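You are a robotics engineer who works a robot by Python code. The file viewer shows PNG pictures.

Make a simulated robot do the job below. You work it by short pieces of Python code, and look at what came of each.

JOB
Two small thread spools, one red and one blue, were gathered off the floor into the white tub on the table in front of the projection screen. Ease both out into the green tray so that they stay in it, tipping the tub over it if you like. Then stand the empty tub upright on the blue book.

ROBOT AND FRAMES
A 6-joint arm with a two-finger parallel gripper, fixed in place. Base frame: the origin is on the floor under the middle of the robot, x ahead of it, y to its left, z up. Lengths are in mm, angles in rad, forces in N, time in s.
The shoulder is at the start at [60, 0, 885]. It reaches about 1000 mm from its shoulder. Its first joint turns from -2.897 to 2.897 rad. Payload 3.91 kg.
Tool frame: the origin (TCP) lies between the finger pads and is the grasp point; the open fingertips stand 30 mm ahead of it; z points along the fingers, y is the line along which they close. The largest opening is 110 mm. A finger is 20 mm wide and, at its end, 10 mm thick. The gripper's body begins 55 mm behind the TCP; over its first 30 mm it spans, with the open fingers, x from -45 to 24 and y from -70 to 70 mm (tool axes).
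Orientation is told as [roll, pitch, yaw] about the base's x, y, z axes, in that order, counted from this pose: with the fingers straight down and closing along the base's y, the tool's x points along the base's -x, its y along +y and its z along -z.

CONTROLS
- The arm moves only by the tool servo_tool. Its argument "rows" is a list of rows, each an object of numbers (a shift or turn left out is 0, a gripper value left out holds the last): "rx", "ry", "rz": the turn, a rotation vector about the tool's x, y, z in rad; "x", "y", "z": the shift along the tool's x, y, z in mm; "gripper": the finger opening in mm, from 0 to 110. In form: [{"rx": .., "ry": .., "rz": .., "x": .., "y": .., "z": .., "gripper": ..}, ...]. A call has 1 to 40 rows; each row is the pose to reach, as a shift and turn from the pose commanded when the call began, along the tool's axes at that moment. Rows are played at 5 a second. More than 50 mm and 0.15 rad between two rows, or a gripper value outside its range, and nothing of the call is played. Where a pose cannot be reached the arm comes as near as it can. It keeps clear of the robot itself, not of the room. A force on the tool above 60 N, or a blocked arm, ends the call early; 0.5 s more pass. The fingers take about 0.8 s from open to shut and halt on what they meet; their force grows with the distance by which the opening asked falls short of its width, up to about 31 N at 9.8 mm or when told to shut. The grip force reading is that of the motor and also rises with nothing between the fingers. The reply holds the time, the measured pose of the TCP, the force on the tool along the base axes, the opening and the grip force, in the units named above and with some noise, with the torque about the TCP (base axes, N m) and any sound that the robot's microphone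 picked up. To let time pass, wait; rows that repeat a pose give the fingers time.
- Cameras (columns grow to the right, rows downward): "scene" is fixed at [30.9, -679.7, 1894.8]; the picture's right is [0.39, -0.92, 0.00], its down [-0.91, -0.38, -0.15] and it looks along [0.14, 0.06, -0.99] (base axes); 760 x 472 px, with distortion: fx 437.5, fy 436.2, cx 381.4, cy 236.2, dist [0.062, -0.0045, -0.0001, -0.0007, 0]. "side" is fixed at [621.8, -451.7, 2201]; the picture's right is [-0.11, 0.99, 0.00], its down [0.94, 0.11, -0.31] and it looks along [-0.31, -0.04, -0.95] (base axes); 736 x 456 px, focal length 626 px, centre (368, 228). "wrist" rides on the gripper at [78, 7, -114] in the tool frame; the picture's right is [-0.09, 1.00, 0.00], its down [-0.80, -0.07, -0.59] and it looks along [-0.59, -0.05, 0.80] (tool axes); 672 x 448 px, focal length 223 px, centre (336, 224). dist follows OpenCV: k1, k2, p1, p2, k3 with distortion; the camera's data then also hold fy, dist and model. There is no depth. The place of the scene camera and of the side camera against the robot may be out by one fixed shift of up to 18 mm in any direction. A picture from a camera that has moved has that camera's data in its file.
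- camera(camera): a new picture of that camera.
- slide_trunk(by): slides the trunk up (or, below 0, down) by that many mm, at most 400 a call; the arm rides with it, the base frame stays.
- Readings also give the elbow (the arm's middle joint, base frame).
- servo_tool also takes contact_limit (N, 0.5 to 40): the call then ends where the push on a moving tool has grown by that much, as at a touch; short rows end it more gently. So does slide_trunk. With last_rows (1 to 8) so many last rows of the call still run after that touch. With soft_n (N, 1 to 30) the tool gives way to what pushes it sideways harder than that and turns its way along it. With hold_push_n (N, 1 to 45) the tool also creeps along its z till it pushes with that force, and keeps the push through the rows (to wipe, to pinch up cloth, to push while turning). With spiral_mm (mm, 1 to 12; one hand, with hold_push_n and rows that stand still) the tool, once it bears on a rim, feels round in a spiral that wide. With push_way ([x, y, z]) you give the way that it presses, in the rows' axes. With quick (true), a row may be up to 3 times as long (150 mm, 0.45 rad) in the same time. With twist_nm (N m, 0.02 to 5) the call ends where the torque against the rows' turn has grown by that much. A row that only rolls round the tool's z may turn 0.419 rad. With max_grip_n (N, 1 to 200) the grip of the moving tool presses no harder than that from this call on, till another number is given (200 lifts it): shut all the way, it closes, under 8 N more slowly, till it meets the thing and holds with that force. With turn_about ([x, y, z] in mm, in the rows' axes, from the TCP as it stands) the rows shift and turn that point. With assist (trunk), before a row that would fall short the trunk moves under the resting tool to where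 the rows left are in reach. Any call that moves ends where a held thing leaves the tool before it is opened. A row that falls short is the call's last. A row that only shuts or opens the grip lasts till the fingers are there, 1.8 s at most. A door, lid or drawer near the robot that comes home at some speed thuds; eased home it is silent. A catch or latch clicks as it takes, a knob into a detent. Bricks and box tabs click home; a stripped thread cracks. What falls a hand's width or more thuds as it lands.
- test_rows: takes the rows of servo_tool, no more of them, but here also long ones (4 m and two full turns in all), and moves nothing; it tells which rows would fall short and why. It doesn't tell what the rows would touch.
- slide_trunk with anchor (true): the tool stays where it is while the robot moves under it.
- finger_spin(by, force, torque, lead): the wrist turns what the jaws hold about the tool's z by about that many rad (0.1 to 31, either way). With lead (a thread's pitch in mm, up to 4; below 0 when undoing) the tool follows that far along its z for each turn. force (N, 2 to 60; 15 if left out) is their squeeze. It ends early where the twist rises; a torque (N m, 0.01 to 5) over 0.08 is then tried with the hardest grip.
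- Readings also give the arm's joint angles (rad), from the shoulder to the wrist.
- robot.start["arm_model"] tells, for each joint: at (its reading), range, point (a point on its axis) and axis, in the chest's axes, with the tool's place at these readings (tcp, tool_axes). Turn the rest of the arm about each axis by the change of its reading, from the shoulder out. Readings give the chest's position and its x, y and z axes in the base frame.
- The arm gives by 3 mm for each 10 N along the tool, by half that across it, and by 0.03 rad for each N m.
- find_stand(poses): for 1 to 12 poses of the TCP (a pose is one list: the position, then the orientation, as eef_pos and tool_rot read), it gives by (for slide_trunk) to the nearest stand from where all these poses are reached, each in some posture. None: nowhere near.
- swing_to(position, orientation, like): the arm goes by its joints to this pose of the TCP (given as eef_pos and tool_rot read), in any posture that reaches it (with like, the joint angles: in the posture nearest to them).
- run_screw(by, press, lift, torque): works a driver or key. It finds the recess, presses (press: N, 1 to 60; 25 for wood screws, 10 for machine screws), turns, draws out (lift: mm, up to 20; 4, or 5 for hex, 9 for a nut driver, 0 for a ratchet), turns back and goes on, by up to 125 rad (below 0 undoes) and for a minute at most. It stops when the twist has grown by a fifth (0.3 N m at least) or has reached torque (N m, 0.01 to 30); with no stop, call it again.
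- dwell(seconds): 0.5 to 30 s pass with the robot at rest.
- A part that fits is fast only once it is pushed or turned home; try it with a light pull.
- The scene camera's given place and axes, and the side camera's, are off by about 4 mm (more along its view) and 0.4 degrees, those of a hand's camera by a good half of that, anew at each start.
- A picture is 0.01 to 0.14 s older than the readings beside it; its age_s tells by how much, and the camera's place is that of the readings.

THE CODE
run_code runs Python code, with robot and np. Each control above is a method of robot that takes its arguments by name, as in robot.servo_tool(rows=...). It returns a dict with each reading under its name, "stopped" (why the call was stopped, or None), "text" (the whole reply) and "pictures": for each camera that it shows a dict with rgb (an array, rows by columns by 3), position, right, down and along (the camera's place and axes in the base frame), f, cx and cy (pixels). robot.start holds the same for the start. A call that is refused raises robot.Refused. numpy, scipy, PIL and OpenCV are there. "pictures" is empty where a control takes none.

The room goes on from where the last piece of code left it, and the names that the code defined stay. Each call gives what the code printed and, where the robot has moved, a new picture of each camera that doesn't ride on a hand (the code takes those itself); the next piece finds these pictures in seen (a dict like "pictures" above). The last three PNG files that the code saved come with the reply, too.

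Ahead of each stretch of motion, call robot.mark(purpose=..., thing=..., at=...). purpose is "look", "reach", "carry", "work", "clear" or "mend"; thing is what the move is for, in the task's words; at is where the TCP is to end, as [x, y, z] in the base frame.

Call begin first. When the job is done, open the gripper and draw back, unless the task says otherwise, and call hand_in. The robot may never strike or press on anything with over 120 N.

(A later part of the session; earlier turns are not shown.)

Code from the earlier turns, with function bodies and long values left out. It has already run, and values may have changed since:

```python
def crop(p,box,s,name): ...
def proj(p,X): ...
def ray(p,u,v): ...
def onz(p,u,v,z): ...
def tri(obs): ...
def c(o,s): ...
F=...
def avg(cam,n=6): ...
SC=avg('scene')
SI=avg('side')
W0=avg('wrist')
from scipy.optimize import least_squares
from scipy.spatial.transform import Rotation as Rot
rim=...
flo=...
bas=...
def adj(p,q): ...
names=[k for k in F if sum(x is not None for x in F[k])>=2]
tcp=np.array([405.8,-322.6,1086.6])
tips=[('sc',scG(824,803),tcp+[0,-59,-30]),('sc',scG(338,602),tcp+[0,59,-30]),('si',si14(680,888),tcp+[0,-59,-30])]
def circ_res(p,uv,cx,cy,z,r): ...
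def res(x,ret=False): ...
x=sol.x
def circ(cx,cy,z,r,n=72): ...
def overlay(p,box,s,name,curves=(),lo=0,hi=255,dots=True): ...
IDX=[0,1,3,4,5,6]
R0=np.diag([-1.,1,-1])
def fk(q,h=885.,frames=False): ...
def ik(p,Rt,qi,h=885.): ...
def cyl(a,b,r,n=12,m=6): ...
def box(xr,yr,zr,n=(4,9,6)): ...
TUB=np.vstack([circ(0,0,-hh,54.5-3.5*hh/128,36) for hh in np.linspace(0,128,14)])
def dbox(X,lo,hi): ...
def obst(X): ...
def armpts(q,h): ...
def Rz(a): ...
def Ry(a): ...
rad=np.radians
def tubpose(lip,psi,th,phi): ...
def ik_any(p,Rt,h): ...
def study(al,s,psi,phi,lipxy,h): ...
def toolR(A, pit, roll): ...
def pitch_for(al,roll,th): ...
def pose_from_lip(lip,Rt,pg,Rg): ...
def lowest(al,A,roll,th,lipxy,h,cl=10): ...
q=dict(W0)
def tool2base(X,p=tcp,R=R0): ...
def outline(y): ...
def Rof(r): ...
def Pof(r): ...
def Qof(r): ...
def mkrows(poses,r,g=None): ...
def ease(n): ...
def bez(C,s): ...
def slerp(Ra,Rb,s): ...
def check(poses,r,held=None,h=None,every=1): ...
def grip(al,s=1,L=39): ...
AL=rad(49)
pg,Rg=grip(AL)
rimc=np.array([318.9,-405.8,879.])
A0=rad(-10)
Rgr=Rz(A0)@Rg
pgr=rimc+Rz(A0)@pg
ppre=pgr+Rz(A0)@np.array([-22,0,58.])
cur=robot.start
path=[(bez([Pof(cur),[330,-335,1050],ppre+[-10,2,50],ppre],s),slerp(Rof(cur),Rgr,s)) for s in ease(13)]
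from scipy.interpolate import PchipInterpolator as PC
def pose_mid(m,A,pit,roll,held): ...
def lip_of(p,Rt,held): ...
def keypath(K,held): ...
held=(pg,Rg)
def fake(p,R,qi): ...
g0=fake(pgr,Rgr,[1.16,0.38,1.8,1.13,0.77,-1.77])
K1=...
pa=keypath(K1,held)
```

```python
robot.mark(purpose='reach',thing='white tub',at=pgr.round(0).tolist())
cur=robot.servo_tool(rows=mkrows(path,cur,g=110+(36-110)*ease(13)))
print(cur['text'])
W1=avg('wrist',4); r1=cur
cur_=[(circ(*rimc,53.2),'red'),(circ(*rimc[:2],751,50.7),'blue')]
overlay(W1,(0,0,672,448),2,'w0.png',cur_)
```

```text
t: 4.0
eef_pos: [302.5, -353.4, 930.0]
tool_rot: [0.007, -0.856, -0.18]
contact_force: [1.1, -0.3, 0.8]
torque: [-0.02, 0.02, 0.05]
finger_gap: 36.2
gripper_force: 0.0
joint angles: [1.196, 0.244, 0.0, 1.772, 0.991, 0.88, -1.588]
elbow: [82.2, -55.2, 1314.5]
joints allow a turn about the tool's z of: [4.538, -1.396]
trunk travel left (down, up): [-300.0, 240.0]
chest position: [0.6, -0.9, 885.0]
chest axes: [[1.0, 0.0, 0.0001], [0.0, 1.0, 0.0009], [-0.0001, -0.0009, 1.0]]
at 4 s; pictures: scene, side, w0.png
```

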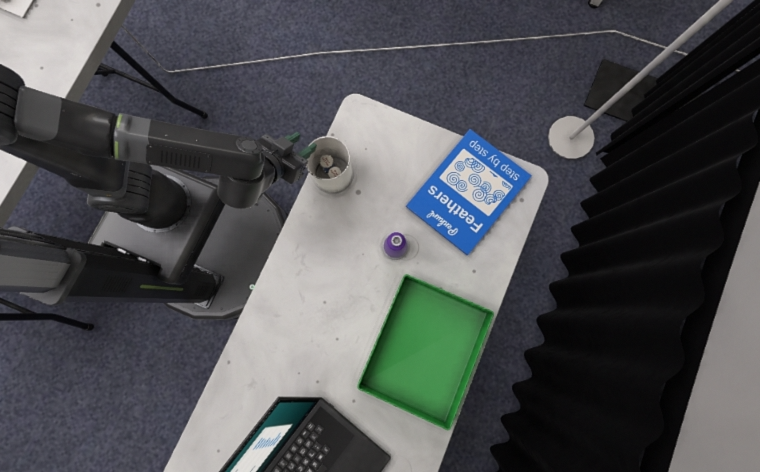

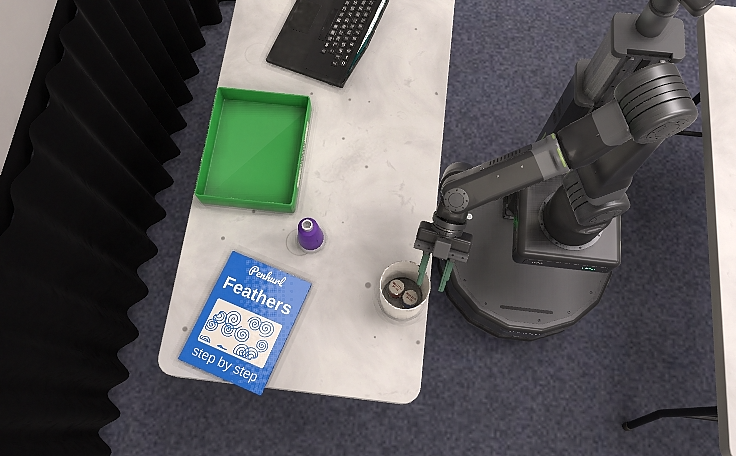

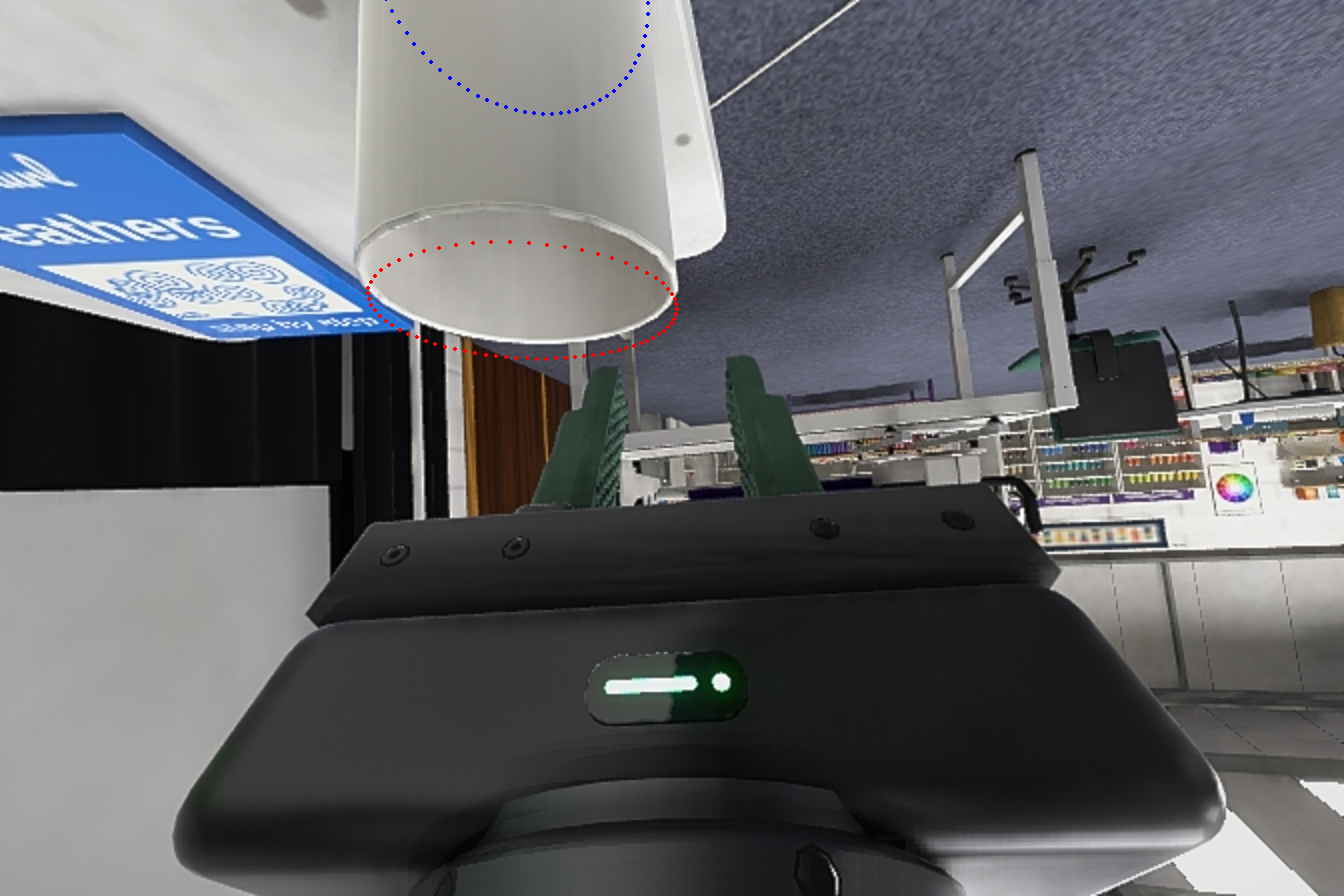

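```python
overlay(W1,(165,55,385,215),6,'w0.png',(),60,255)
overlay(W1,(0,40,220,185),6,'g.png',())
SI1=avg('side',4)
crop(SI1,(370,215,490,332),9,'si.png')
```

```text
at 4 s; pictures: w0.png, g.png, si.png
```

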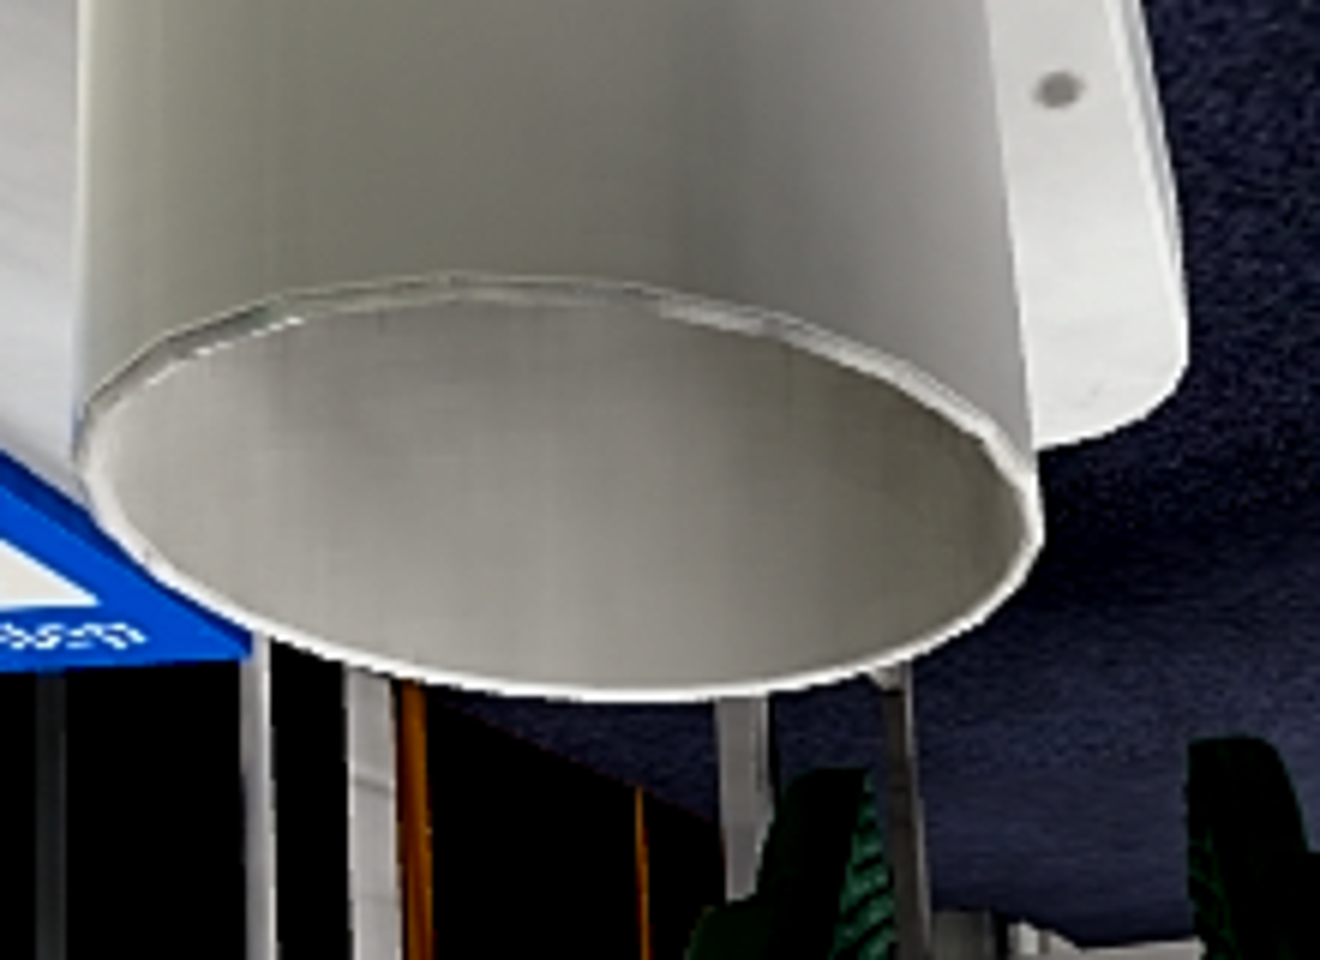

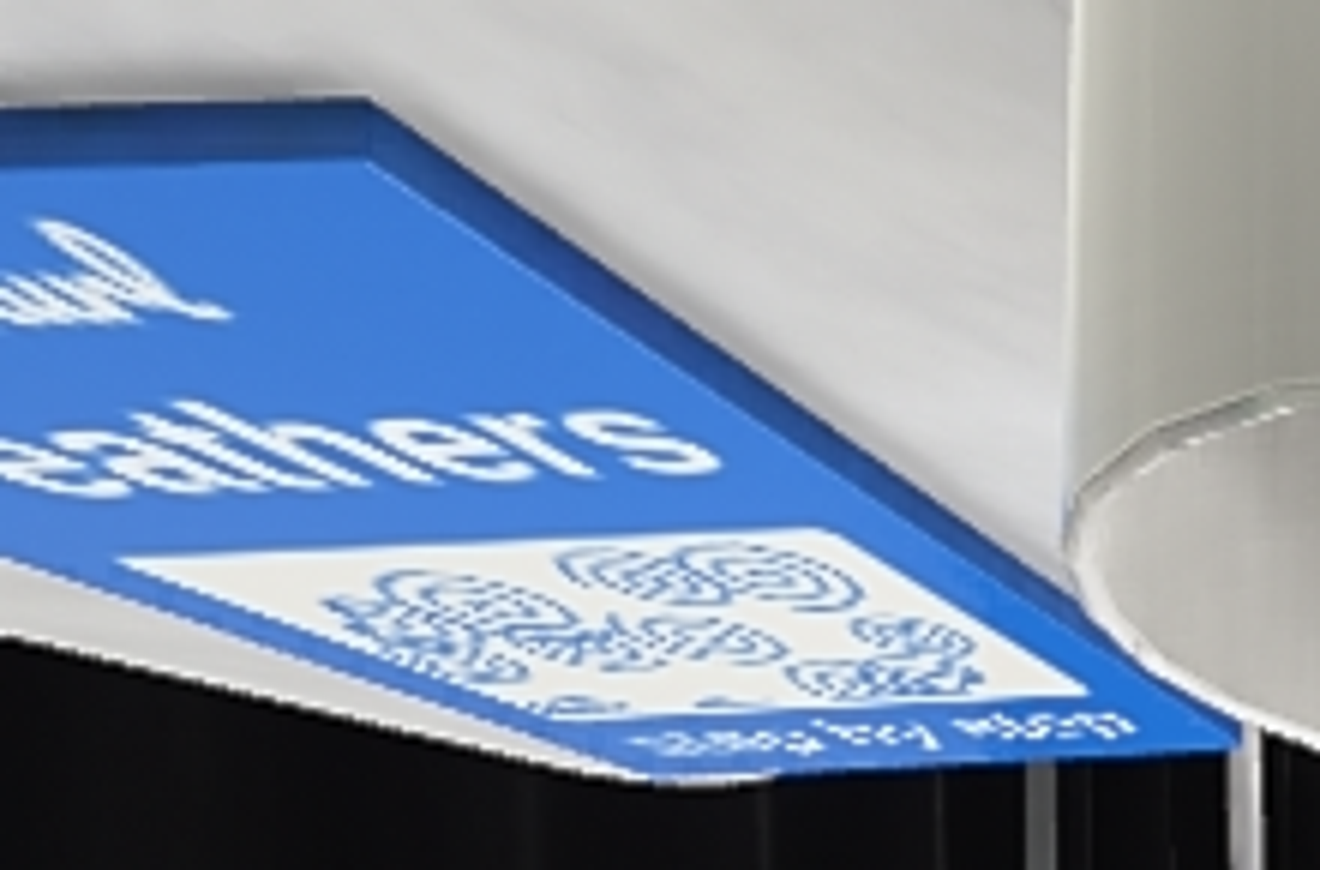

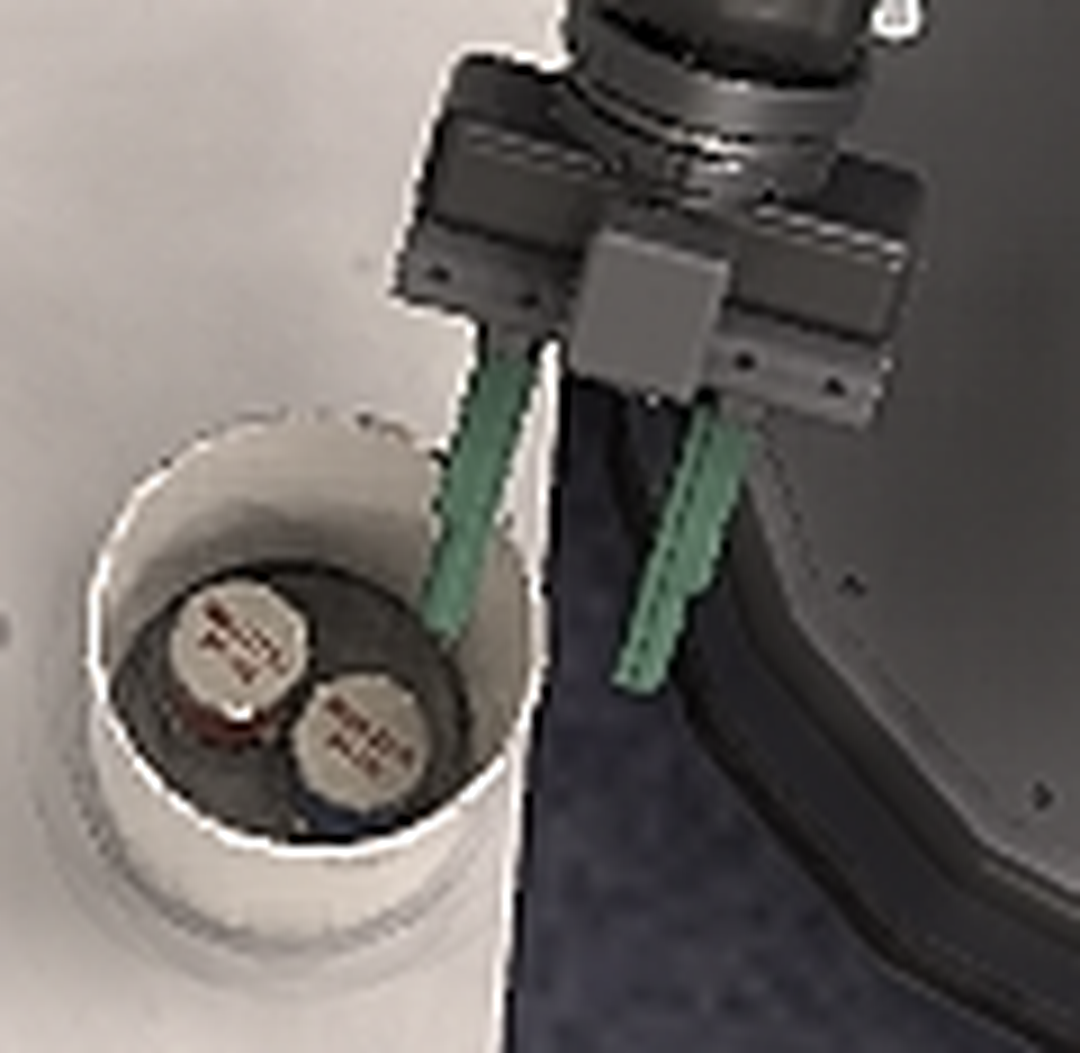

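```python
w1U=c((165,55),6); w1B=c((0,40),6)
F1={'bookTR':w1B(368,160),'picTL':w1B(110,558),'picTR':w1B(826,528),'picBR':w1B(1094,694),'picBL':w1B(555,721),'bookBR':w1B(1240,747),'bookBL':w1B(655,780),'spotE':w1U(1058,89)}
rim1=[w1U(*q) for q in [(86,455),(105,408),(170,350),(285,303),(455,283),(640,296),(760,322),(880,370),(985,432),(1025,485),(1034,535),(1005,578),(955,620),(870,662),(760,685),(640,695),(520,689),(400,670),(280,632),(170,576),(105,515)]]
sil1=[w1U(*q) for q in [(80,10),(78,200),(75,380),(988,10),(1010,230),(1032,430)]]
Rw={'w':Rof(robot.start),'w1':Rof(r1)}
def adjw(p,q,R): return adj(p,np.r_[R@q[:3],R@q[3:]])
wf=c((400,160),8); wg=c((150,170),8)
fing=[(wf(137,113),[9.5,55,30]),(wf(112,308),[-9.5,55,30]),(wg(866,143),[9.5,-55,30]),(wg(924,325),[-9.5,-55,30])]
def res(x,ret=False):
    cams={'sc':adj(SC,x[0:6]),'si':adj(SI,x[6:12]),'w':adjw(W0,x[12:18],Rw['w']),'w1':adj(adjw(W1,x[12:18],Rw['w1']),x[27:33])}
    zt,zb,ztr,tx,ty,zr,rr,rf,rb=x[18:27]; X=x[33:].reshape(-1,3)
    r=list(x[0:3]/10)+list(x[3:6]/0.006)+list(x[6:9]/10)+list(x[9:12]/0.006)+list(x[12:15]/2)+list(x[15:18]/0.004)+list(x[27:30]/0.7)+list(x[30:33]/0.002)
    for k,Xk in zip(names,X):
        for cn,o in zip(('sc','si','w','w1'),F[k]+(F1.get(k),)):
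            if o: r+=list((proj(cams[cn],Xk)[0]-o)/0.4)
        if k.startswith('spot'): r.append((Xk[2]-zt)/0.3)
        if k.startswith(('book','pic')): r.append((Xk[2]-zb)/0.3)
        if k=='bookTR': r+=list((proj(cams['w1'],[Xk[0],Xk[1],zt])[0]-w1B(371,98))/0.5)
        if k in('tr1','tr2','tr3','tr4'): r.append((Xk[2]-ztr)/0.3)
    for cn,o,Xk in tips: r+=list((proj(cams[cn],Xk+([-7,0,0] if cn=='sc' else [7,0,0]))[0]-o)/1.5)
    for o,Xk in fing: r+=list((proj(cams['w'],tool2base(Xk,Pof(robot.start),Rw['w']))[0]-o)/1.0)
    for cn in rim: r+=list(np.array(circ_res(cams[cn],rim[cn],tx,ty,zr,rr))/0.5)
    C=proj(cams['w1'],circ(tx,ty,zr,rr,721))
    for o in rim1:
        i=min(719,np.argmin(np.linalg.norm(C-o,axis=1))); t=C[i+1]-C[i]; t/=np.linalg.norm(t); d=o-C[i]; r.append((d[0]*t[1]-d[1]*t[0])/0.6)
    for cn in flo: r+=list(np.array(circ_res(cams[cn],flo[cn],tx,ty,zt+4,rf))/0.8)
    for cn in bas: r+=list(np.array(circ_res(cams[cn],bas[cn],tx,ty,zt,rb))/0.8)
    if ret: return cams,dict(zip(names,X))
    return np.array(r)
x0=np.r_[x[:12],np.zeros(6),x[18:27],np.zeros(6),x[27:]]
sol=least_squares(res,x0,x_scale='jac')
x2=sol.x; sd=np.sqrt(np.diag(np.linalg.inv(sol.jac.T@sol.jac)))
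print(sol.cost*2,len(sol.fun)-len(x2)); print(x2[:18].reshape(3,6),x2[27:33])
for n,a,b in zip('zt zb ztr tx ty zr rr rf rb'.split(),x2[18:27],sd[18:27]): print(n,round(a,1),round(b,1))
cams,PT=res(x2,True)
for k,v in PT.items(): print(k,v.round(1))
tx,ty,zr=x2[21:24]
for o in sil1:
    p=cams['w1'];d=ray(p,*o); a=p['position'][:2]-[tx,ty]; t=-(a@d[:2])/(d[:2]@d[:2]); print('wall r',np.linalg.norm(a+t*d[:2]).round(1),'z',(p['position'][2]+t*d[2]).round(0))
overlay(cams['w1'],(165,55,385,215),6,'w0.png',[(circ(tx,ty,zr,x2[24]),'red')])
```

```text
81.54594373069168 184
[[14.6   11.833  0.553  0.001 -0.004  0.005]
 [ 5.718 -0.447  6.663 -0.001 -0.003  0.   ]
 [-0.929 -1.342  0.12  -0.002  0.002  0.001]] [ 0.049  0.728  0.153  0.001  0.    -0.001]
zt 740.4 1.4
zb 751.6 1.4
ztr 798.2 2.6
tx 318.7 0.6
ty -407.6 0.5
zr 869.7 0.9
rr 54.0 0.2
rf 47.8 0.4
rb 53.5 0.7
bookTR [ 312.4 -624.5  751.5]
bookTL [ 254.1 -825.2  751.7]
bookBL [ 521.1 -903.4  751.6]
bookBR [ 580.1 -703.5  751.6]
picTL [ 372.  -838.7  751.6]
picTR [ 418.8 -677.1  751.6]
picBR [ 521.3 -707.5  751.7]
picBL [ 473.5 -868.3  751.7]
spot [ 451.  -905.6  740.4]
spotU [ 419.1 -461.7  740.3]
spotE [ 419.8 -360.5  740.3]
spotU2 [ 298.5 -491.5  740.4]
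spot3 [ 222.  -857.9  740.4]
spot4 [-199.8 -698.2  740.3]
red [ 307.4 -424.2  797.4]
blue [ 328.5 -391.   797.8]
cone [ 200.3 -641.9  855.3]
tr1 [ 137.1 -693.4  798.2]
tr2 [ 137.8 -928.6  798.1]
tr3 [-158.  -928.2  798.2]
tr4 [-157.5 -693.4  798.2]
trf3 [-153.5 -923.4  744.1]
wall r 54.0 z 820.0
wall r 54.5 z 842.0
wall r 55.0 z 862.0
wall r 53.5 z 801.0
wall r 54.2 z 832.0
wall r 55.0 z 859.0
at 4 s; pictures: w0.png
```

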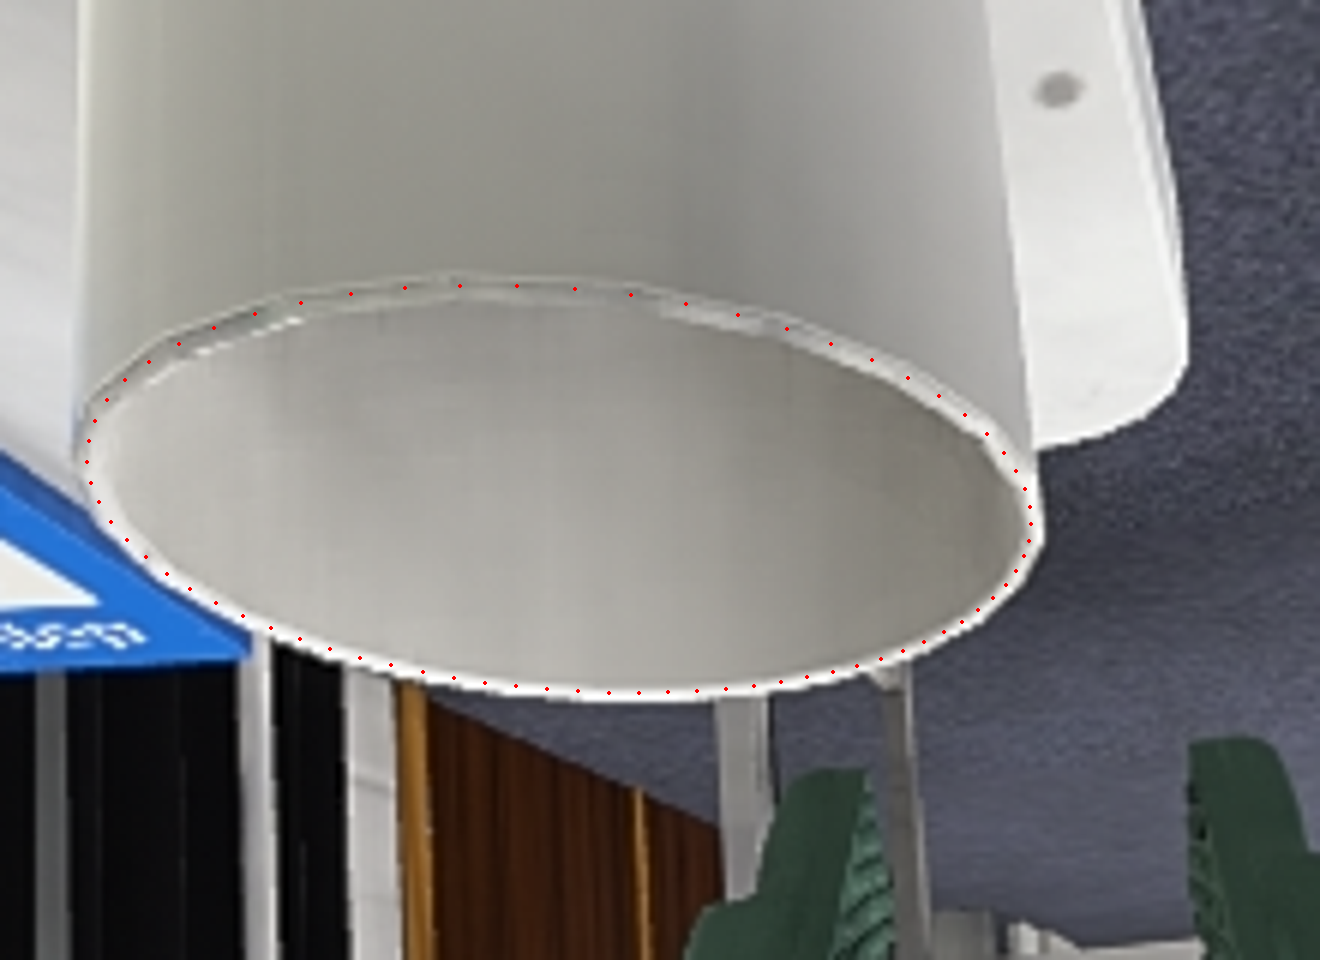

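```python
ZT=740.4; RO=55.2; HT=129.3
TUB=np.vstack([circ(0,0,-hh,RO-3.2*hh/HT,36) for hh in np.linspace(0,HT,14)])
HAND=np.vstack([box((-26,26),(-68,68),(-120,-55)),box((-46,-20),(-20,20),(-100,-55),(3,3,3)),box((60,100),(-15,28),(-135,-100),(3,3,3))])
def obst(X):
    o={}
    o['table']=dbox(X,[-900,-955,700],[565,-345,ZT+4]).min()
    o['tray']=min(dbox(X,lo,hi).min() for lo,hi in [([-158,-698,700],[138,-693,799]),([-158,-929,700],[138,-924,799]),([-158,-929,700],[-153,-693,799]),([133,-929,700],[138,-693,799])])
    rr=np.hypot(X[:,0]-200,X[:,1]+642)-np.interp(X[:,2],[740,856],[35,16]); dz=X[:,2]-857
    o['cone']=(np.hypot(np.maximum(rr,0),np.maximum(dz,0))+np.minimum(np.maximum(rr,dz),0)).min()
    o['laptop']=min(dbox(X,[-520,-625,700],[-200,-470,962]).min(),dbox(X,[-600,-835,700],[-218,-600,765]).min())
    o['book']=dbox(X,[254,-904,700],[580,-624,752]).min()
    return o
def grip(al,L=40):
    z=np.array([np.sin(al),0,-np.cos(al)]);xx=np.array([-np.cos(al),0,-np.sin(al)])
    Rg=Rot.from_rotvec([-rad(1.2),0,0]).as_matrix()@np.stack([xx,[0,1,0],z],1)
    t1=-9.6/np.cos(al); t2=L*np.sin(al)+9.6*np.cos(al); mid=(t1+t2)/2; half=(t2-t1)/2
    pg=np.array([-mid,0,0])+z*(L-30); pg[1]=(55.0+np.sqrt(52.5**2-half**2))/2
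    return pg,Rg
pg,Rg=grip(AL); rimc=x2[21:24].copy(); Rgr=Rz(A0)@Rg; pgr=rimc+Rz(A0)@pg; print(pg,pgr)
path=[(bez([Pof(cur),pgr+Rz(A0)@np.array([-10,0,25]),pgr],s),slerp(Rof(cur),Rgr,s)) for s in ease(7)]
cur=robot.servo_tool(rows=mkrows(path,cur,g=36+(28-36)*ease(7)))
print(cur['text'])
Wg0=robot.camera(camera='wrist')['pictures']['wrist']; rg0=cur
ok=np.linalg.norm(cur['contact_force'])<4 and np.linalg.norm(Pof(cur)-pgr)<2.5
if ok:
    cur=robot.servo_tool(rows=[{'gripper':0}]); print(cur['text'])
Wg1=avg('wrist',3); rg1=cur
for W,r,n in((Wg0,rg0,'w0.png'),(Wg1,rg1,'g.png')):
    overlay(adjw(W,x2[12:18],Rof(r)),(140,0,480,280),4,n,[(circ(*rimc,54),'red')])
```

```text
[-3.38  50.429 -6.561] [ 324.177 -357.338  863.141]
t: 5.7
eef_pos: [324.2, -355.2, 866.6]
tool_rot: [-0.041, -0.855, -0.143]
contact_force: [-0.5, -0.2, -0.4]
torque: [-0.02, 0.0, -0.02]
finger_gap: 28.0
gripper_force: 0.0
joint angles: [1.162, 0.389, 0.0, 1.815, 1.155, 0.745, -1.824]
elbow: [108.7, -109.8, 1302.6]
joints allow a turn about the tool's z of: [4.712, -1.047]
trunk travel left (down, up): [-300.0, 240.0]
chest position: [0.7, -1.1, 885.0]
chest axes: [[1.0, 0.0, 0.0], [0.0, 1.0, 0.0011], [0.0, -0.0011, 1.0]]
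at 6 s; pictures: scene, side, w0.png, g.png
```

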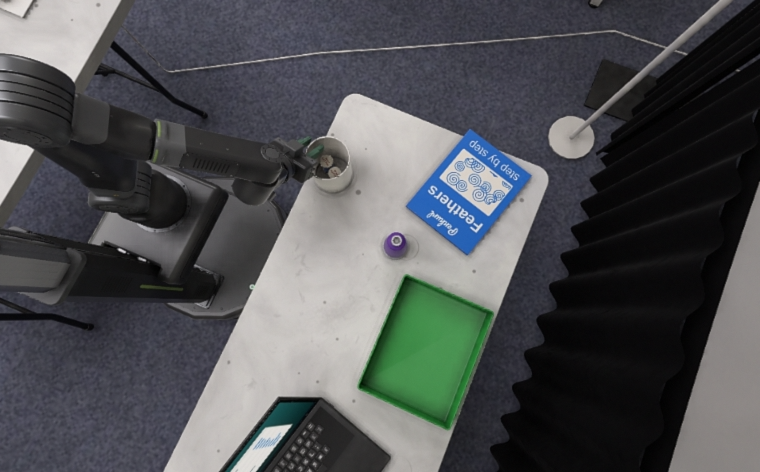

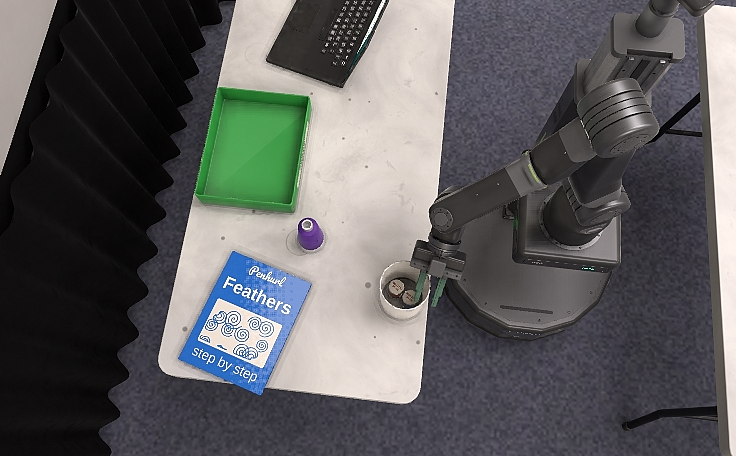

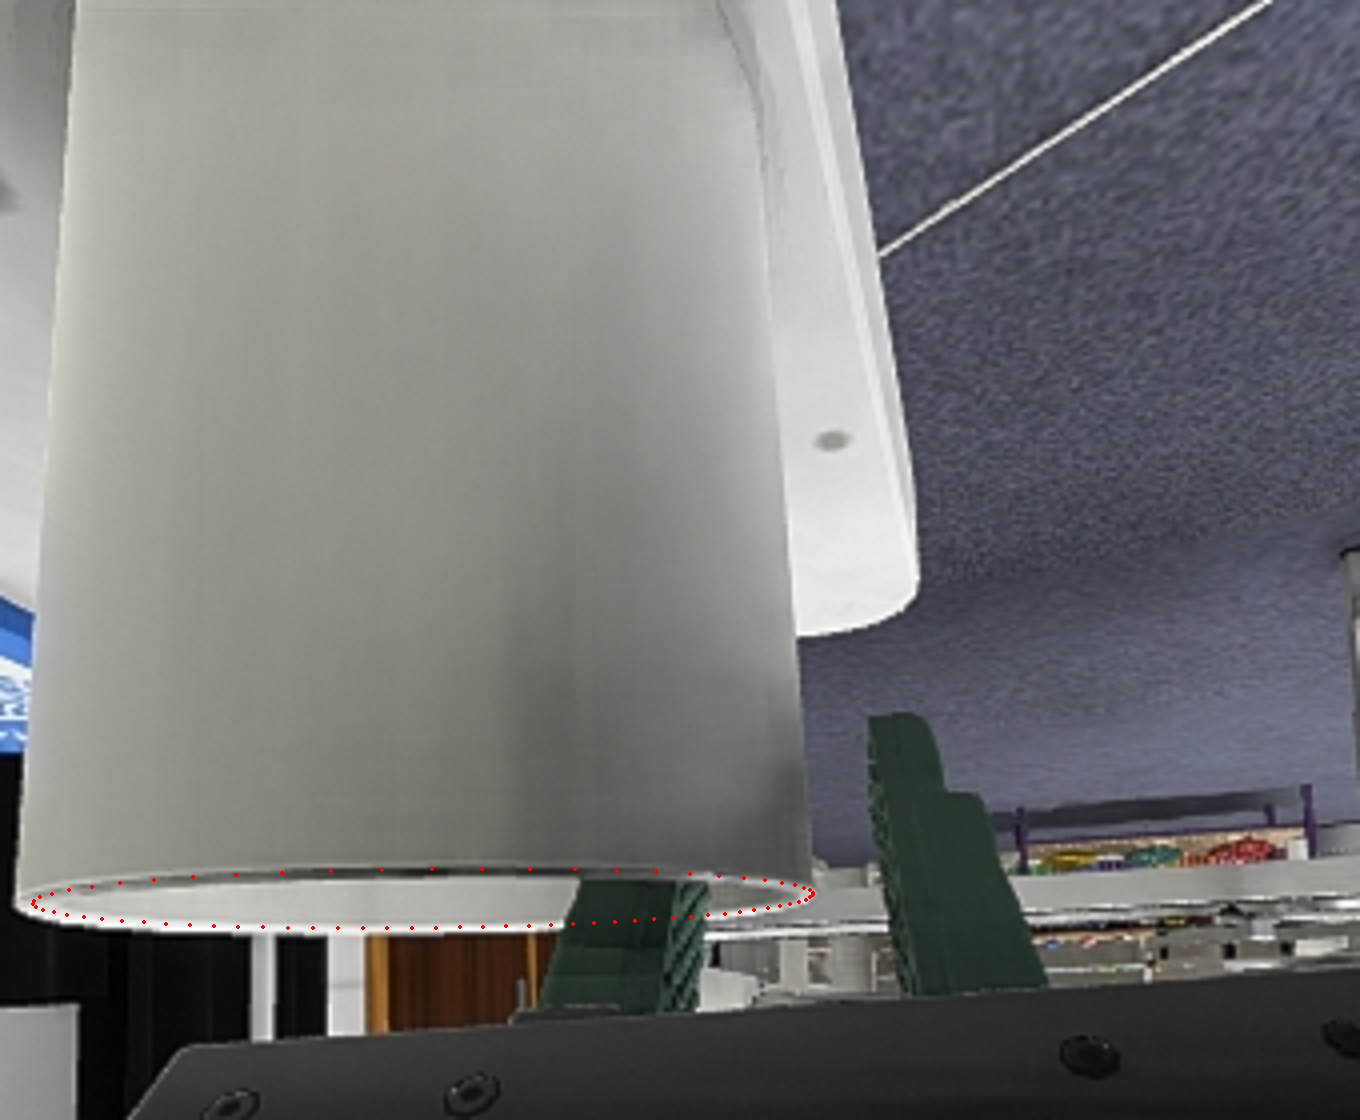

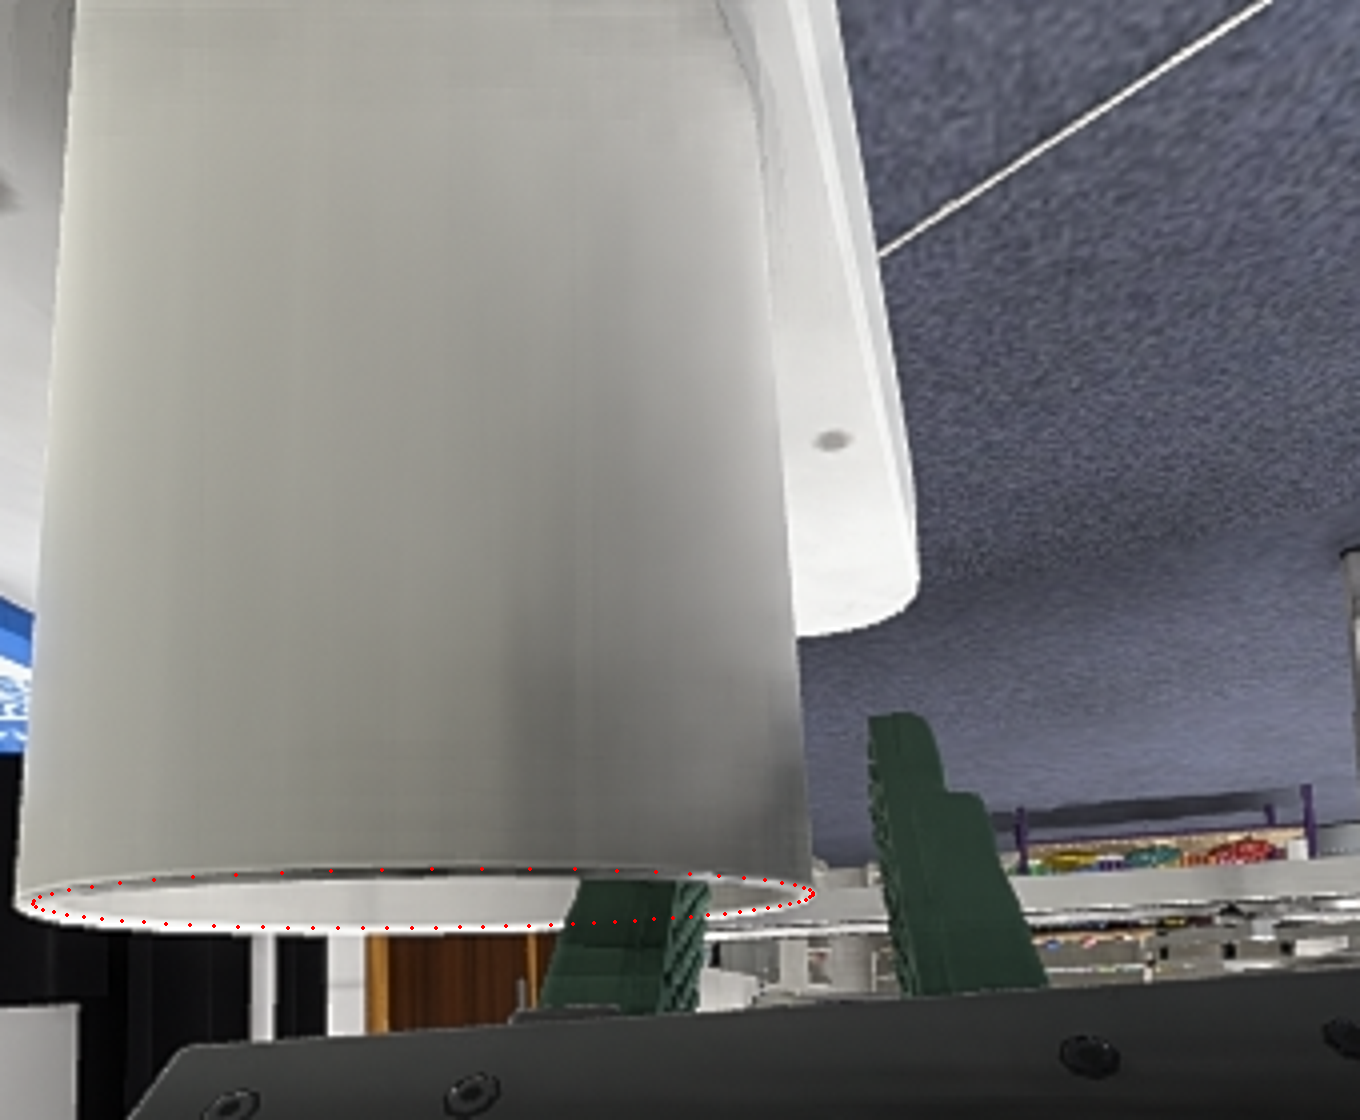

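```python
tgt=pgr+[0,-0.7,0]
path=[(Pof(cur)+(tgt-Pof(cur))*s,slerp(Rof(cur),Rgr,s)) for s in (0.7,1,1)]
cur=robot.servo_tool(rows=mkrows(path,cur,g=[22,16,0]))
print(cur['text'])
Wg1=avg('wrist',3); rg1=cur
overlay(adjw(Wg1,x2[12:18],Rof(cur)),(140,0,480,280),4,'g.png',[(circ(*rimc,54),'red')])
crop(avg('side',3),(370,215,490,332),8,'si.png')
```

```text
t: 6.8
eef_pos: [322.6, -360.1, 860.0]
tool_rot: [-0.036, -0.853, -0.149]
contact_force: [-0.5, 0.6, 1.5]
torque: [0.02, 0.1, -0.07]
finger_gap: 10.5
gripper_force: 31.0
joint angles: [1.168, 0.407, 0.0, 1.81, 1.161, 0.744, -1.836]
elbow: [110.1, -113.8, 1299.9]
joints allow a turn about the tool's z of: [4.712, -1.047]
trunk travel left (down, up): [-300.0, 240.0]
chest position: [0.6, -1.0, 885.0]
chest axes: [[1.0, 0.0, 0.0001], [0.0, 1.0, 0.001], [-0.0001, -0.001, 1.0]]
at 7 s; pictures: scene, side, g.png, si.png
```

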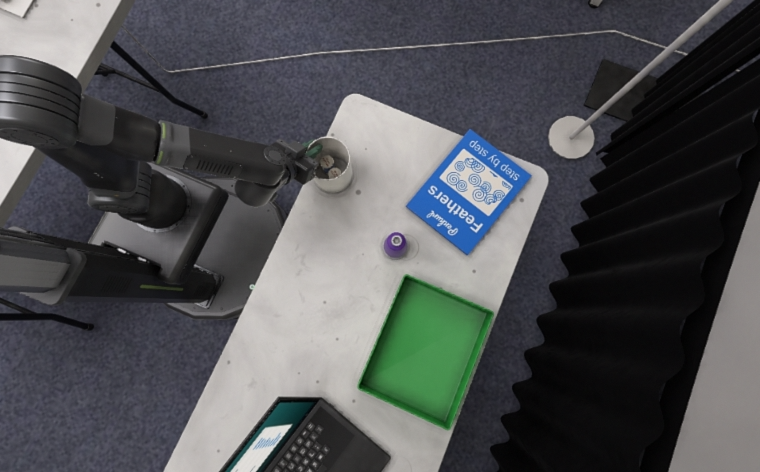

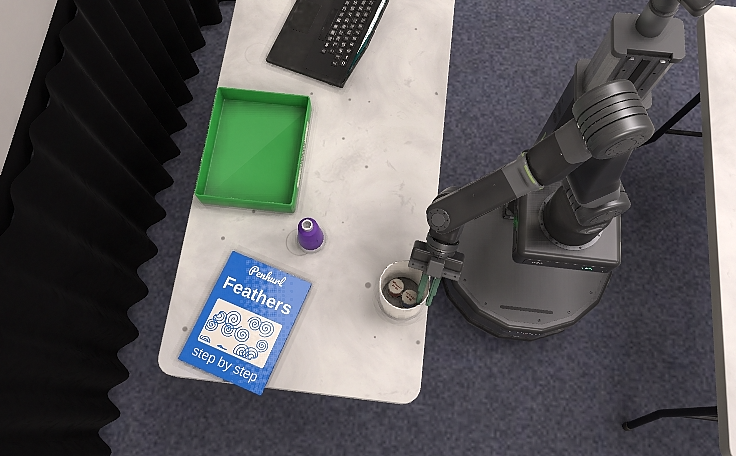

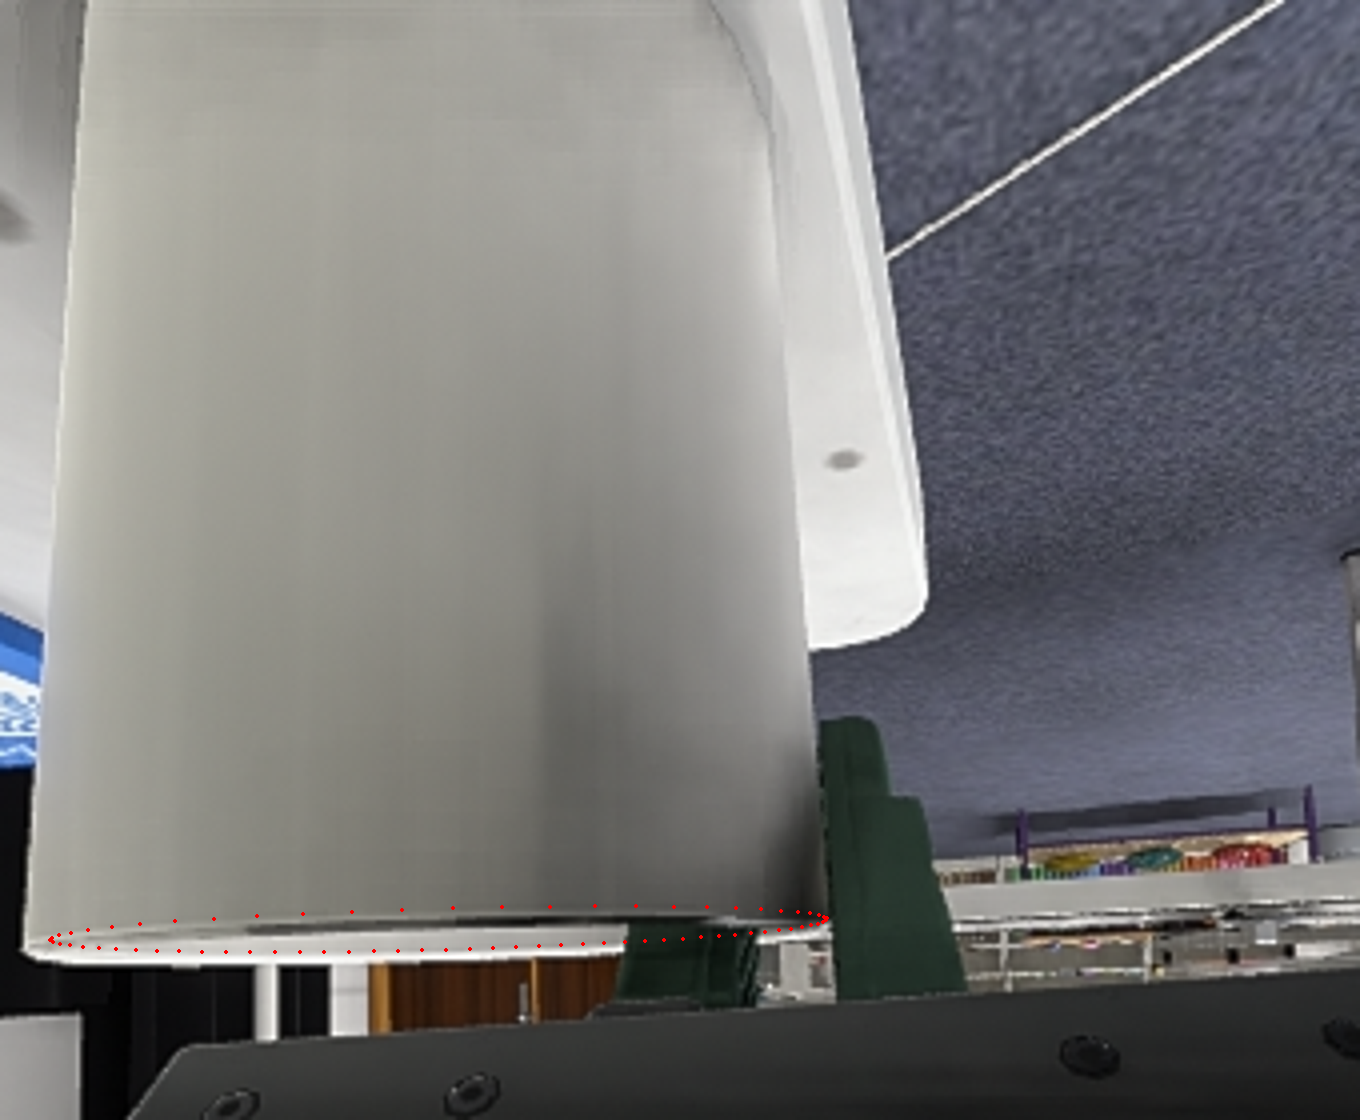

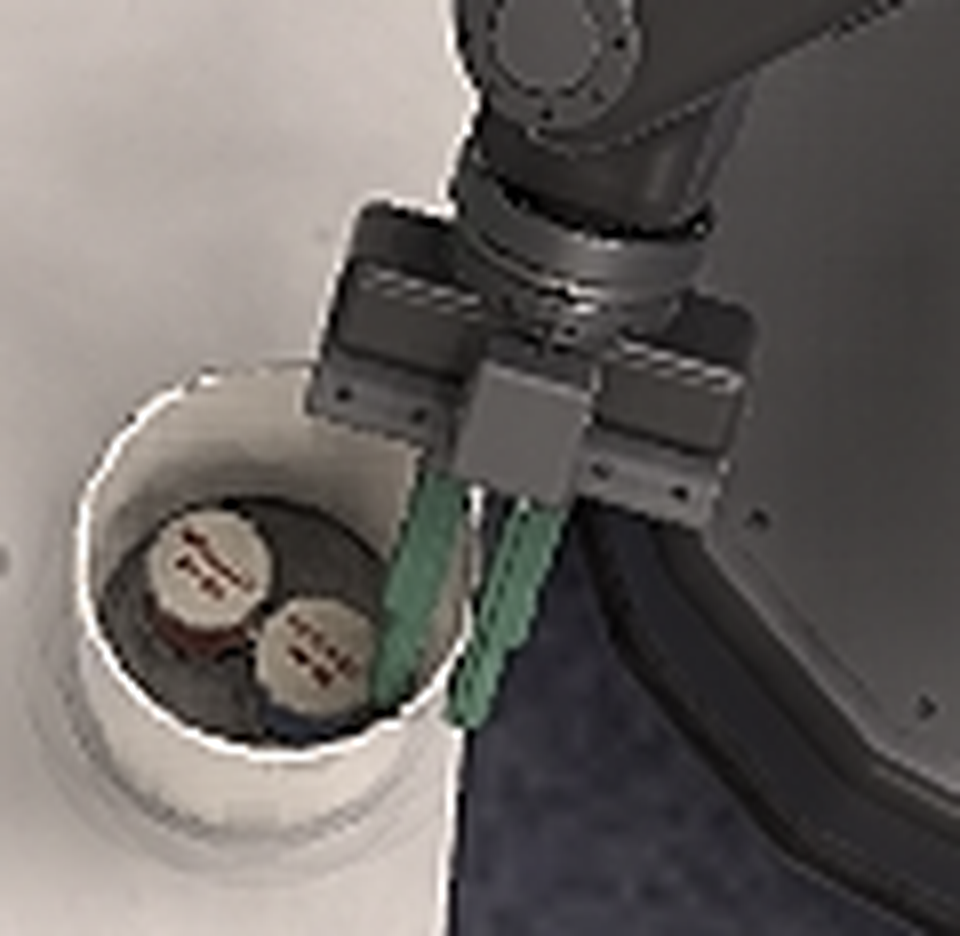

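```python
def fit_held(W,r,pts,h0):
    pass
Rt0=Rz(A0); c00=rimc+[0,-1.5,1.0]
held=(Rt0.T@(Pof(cur)-c00),Rt0.T@Rof(cur)); print(held[0])
def arclen_path(fun,n,N=400):
    ss=np.linspace(0,1,N); Pp=np.array([fun(s) for s in ss]); L=np.r_[0,np.cumsum(np.linalg.norm(np.diff(Pp,axis=0),axis=1))]
    e=ease(n); return [fun(np.interp(a*L[-1],L,ss)) for a in e],e
m0=c00-[0,0,64]; m1=np.array([40,-812,893.])
ms,e=arclen_path(lambda s:bez([m0,m0+[0,0,190],[130,-500,975],[60,-720,965],m1],s),22)
carry=[]
for m,a in zip(ms,e):
    b=np.clip((a-0.08)/0.92,0,1); R=Rz(A0+(rad(-62)-A0)*b); carry.append((m+[0,0,64]+R@held[0],R@held[1]))
check(carry,cur,held)
print(robot.test_rows(rows=mkrows(carry,cur))['text'])
```

```text
[ -4.714  48.912 -10.701]
0 [ 323. -360.  863.] d3 r0.00 e0.0 [ 1.17  0.41  1.8   1.15  0.75 -1.83] dq0.01 table 109 | tub table 0 tilt 0 rim [ 319. -409.  874.]
1 [ 322. -360.  872.] d9 r0.00 e0.0 [ 1.17  0.39  1.8   1.13  0.76 -1.79] dq0.04 table 119 | tub table 9 tilt 0 rim [ 318. -409.  883.]
2 [ 321. -361.  887.] d15 r0.00 e0.0 [ 1.16  0.35  1.78  1.09  0.78 -1.73] dq0.06 table 134 | tub table 24 tilt 0 rim [ 317. -410.  898.]
3 [ 317. -363.  907.] d21 r0.00 e0.0 [ 1.17  0.31  1.76  1.04  0.81 -1.66] dq0.07 table 154 | tub table 44 tilt 0 rim [ 314. -412.  918.]
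4 [ 312. -368.  931.] d25 r0.04 e0.0 [ 1.17  0.26  1.75  0.98  0.81 -1.55] dq0.11 table 178 | tub table 68 tilt 0 rim [ 306. -416.  942.]
5 [ 300. -377.  957.] d29 r0.05 e0.0 [ 1.19  0.22  1.72  0.92  0.83 -1.45] dq0.10 table 203 | tub table 94 tilt 0 rim [ 292. -425.  967.]
6 [ 282. -393.  979.] d33 r0.06 e0.0 [ 1.23  0.19  1.68  0.88  0.86 -1.37] dq0.08 table 225 | tub table 116 tilt 0 rim [ 271. -440.  990.]
7 [ 259. -415.  997.] d36 r0.06 e0.0 [ 1.29  0.19  1.63  0.84  0.89 -1.32] dq0.06 cone 233 | tub cone 120 tilt 0 rim [ 245. -462. 1007.]
8 [ 234. -442. 1008.] d39 r0.07 e0.0 [ 1.35  0.21  1.58  0.82  0.91 -1.29] dq0.06 cone 230 | tub cone 92 tilt 0 rim [ 217. -488. 1018.]
9 [ 209. -474. 1014.] d41 r0.07 e0.0 [ 1.41  0.25  1.52  0.81  0.92 -1.26] dq0.06 cone 225 | tub cone 68 tilt 0 rim [ 188. -519. 1024.]
10 [ 185. -509. 1016.] d42 r0.07 e0.0 [ 1.47  0.31  1.45  0.79  0.92 -1.23] dq0.07 cone 222 | tub cone 50 tilt 0 rim [ 161. -552. 1026.]
11 [ 163. -545. 1014.] d43 r0.07 e0.0 [ 1.5   0.37  1.37  0.78  0.91 -1.19] dq0.07 cone 219 | tub cone 42 tilt 0 rim [ 137. -587. 1025.]
12 [ 144. -583. 1011.] d42 r0.07 e0.0 [ 1.53  0.44  1.29  0.75  0.89 -1.15] dq0.08 cone 211 | tub cone 40 tilt 0 rim [ 115. -622. 1021.]
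13 [ 127. -620. 1005.] d41 r0.07 e0.0 [ 1.55  0.51  1.21  0.73  0.86 -1.09] dq0.08 cone 197 | tub cone 48 tilt 0 rim [  96. -657. 1016.]
14 [ 114. -655.  998.] d39 r0.06 e0.0 [ 1.56  0.58  1.13  0.69  0.84 -1.03] dq0.08 cone 179 | tub cone 66 tilt 0 rim [  80. -691. 1008.]
15 [ 103. -688.  989.] d36 r0.06 e0.0 [ 1.57  0.65  1.05  0.66  0.81 -0.97] dq0.08 cone 164 | tub tray 71 tilt 0 rim [  67. -722. 1000.]
16 [  95. -717.  980.] d32 r0.05 e0.0 [ 1.57  0.71  0.98  0.62  0.79 -0.91] dq0.07 cone 153 | tub tray 62 tilt 0 rim [  57. -749.  990.]
17 [  89. -742.  970.] d27 r0.04 e0.0 [ 1.56  0.77  0.92  0.59  0.77 -0.85] dq0.06 cone 146 | tub tray 57 tilt 0 rim [  50. -772.  981.]
18 [  85. -761.  961.] d22 r0.03 e0.0 [ 1.56  0.81  0.87  0.56  0.76 -0.8 ] dq0.05 cone 141 | tub tray 56 tilt 0 rim [  45. -790.  972.]
19 [  83. -774.  953.] d16 r0.02 e0.0 [ 1.56  0.85  0.83  0.53  0.75 -0.77] dq0.04 cone 139 | tub tray 53 tilt 0 rim [  42. -802.  964.]
20 [  81. -782.  948.] d10 r0.01 e0.0 [ 1.56  0.87  0.81  0.52  0.74 -0.74] dq0.02 cone 137 | tub tray 51 tilt 0 rim [  41. -810.  959.]
21 [  81. -785.  946.] d3 r0.01 e0.0 [ 1.56  0.87  0.8   0.51  0.73 -0.74] dq0.01 cone 137 | tub tray 50 tilt 0 rim [  40. -812.  957.]
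every row is in reach
at 7 s; pictures: scene, side
```

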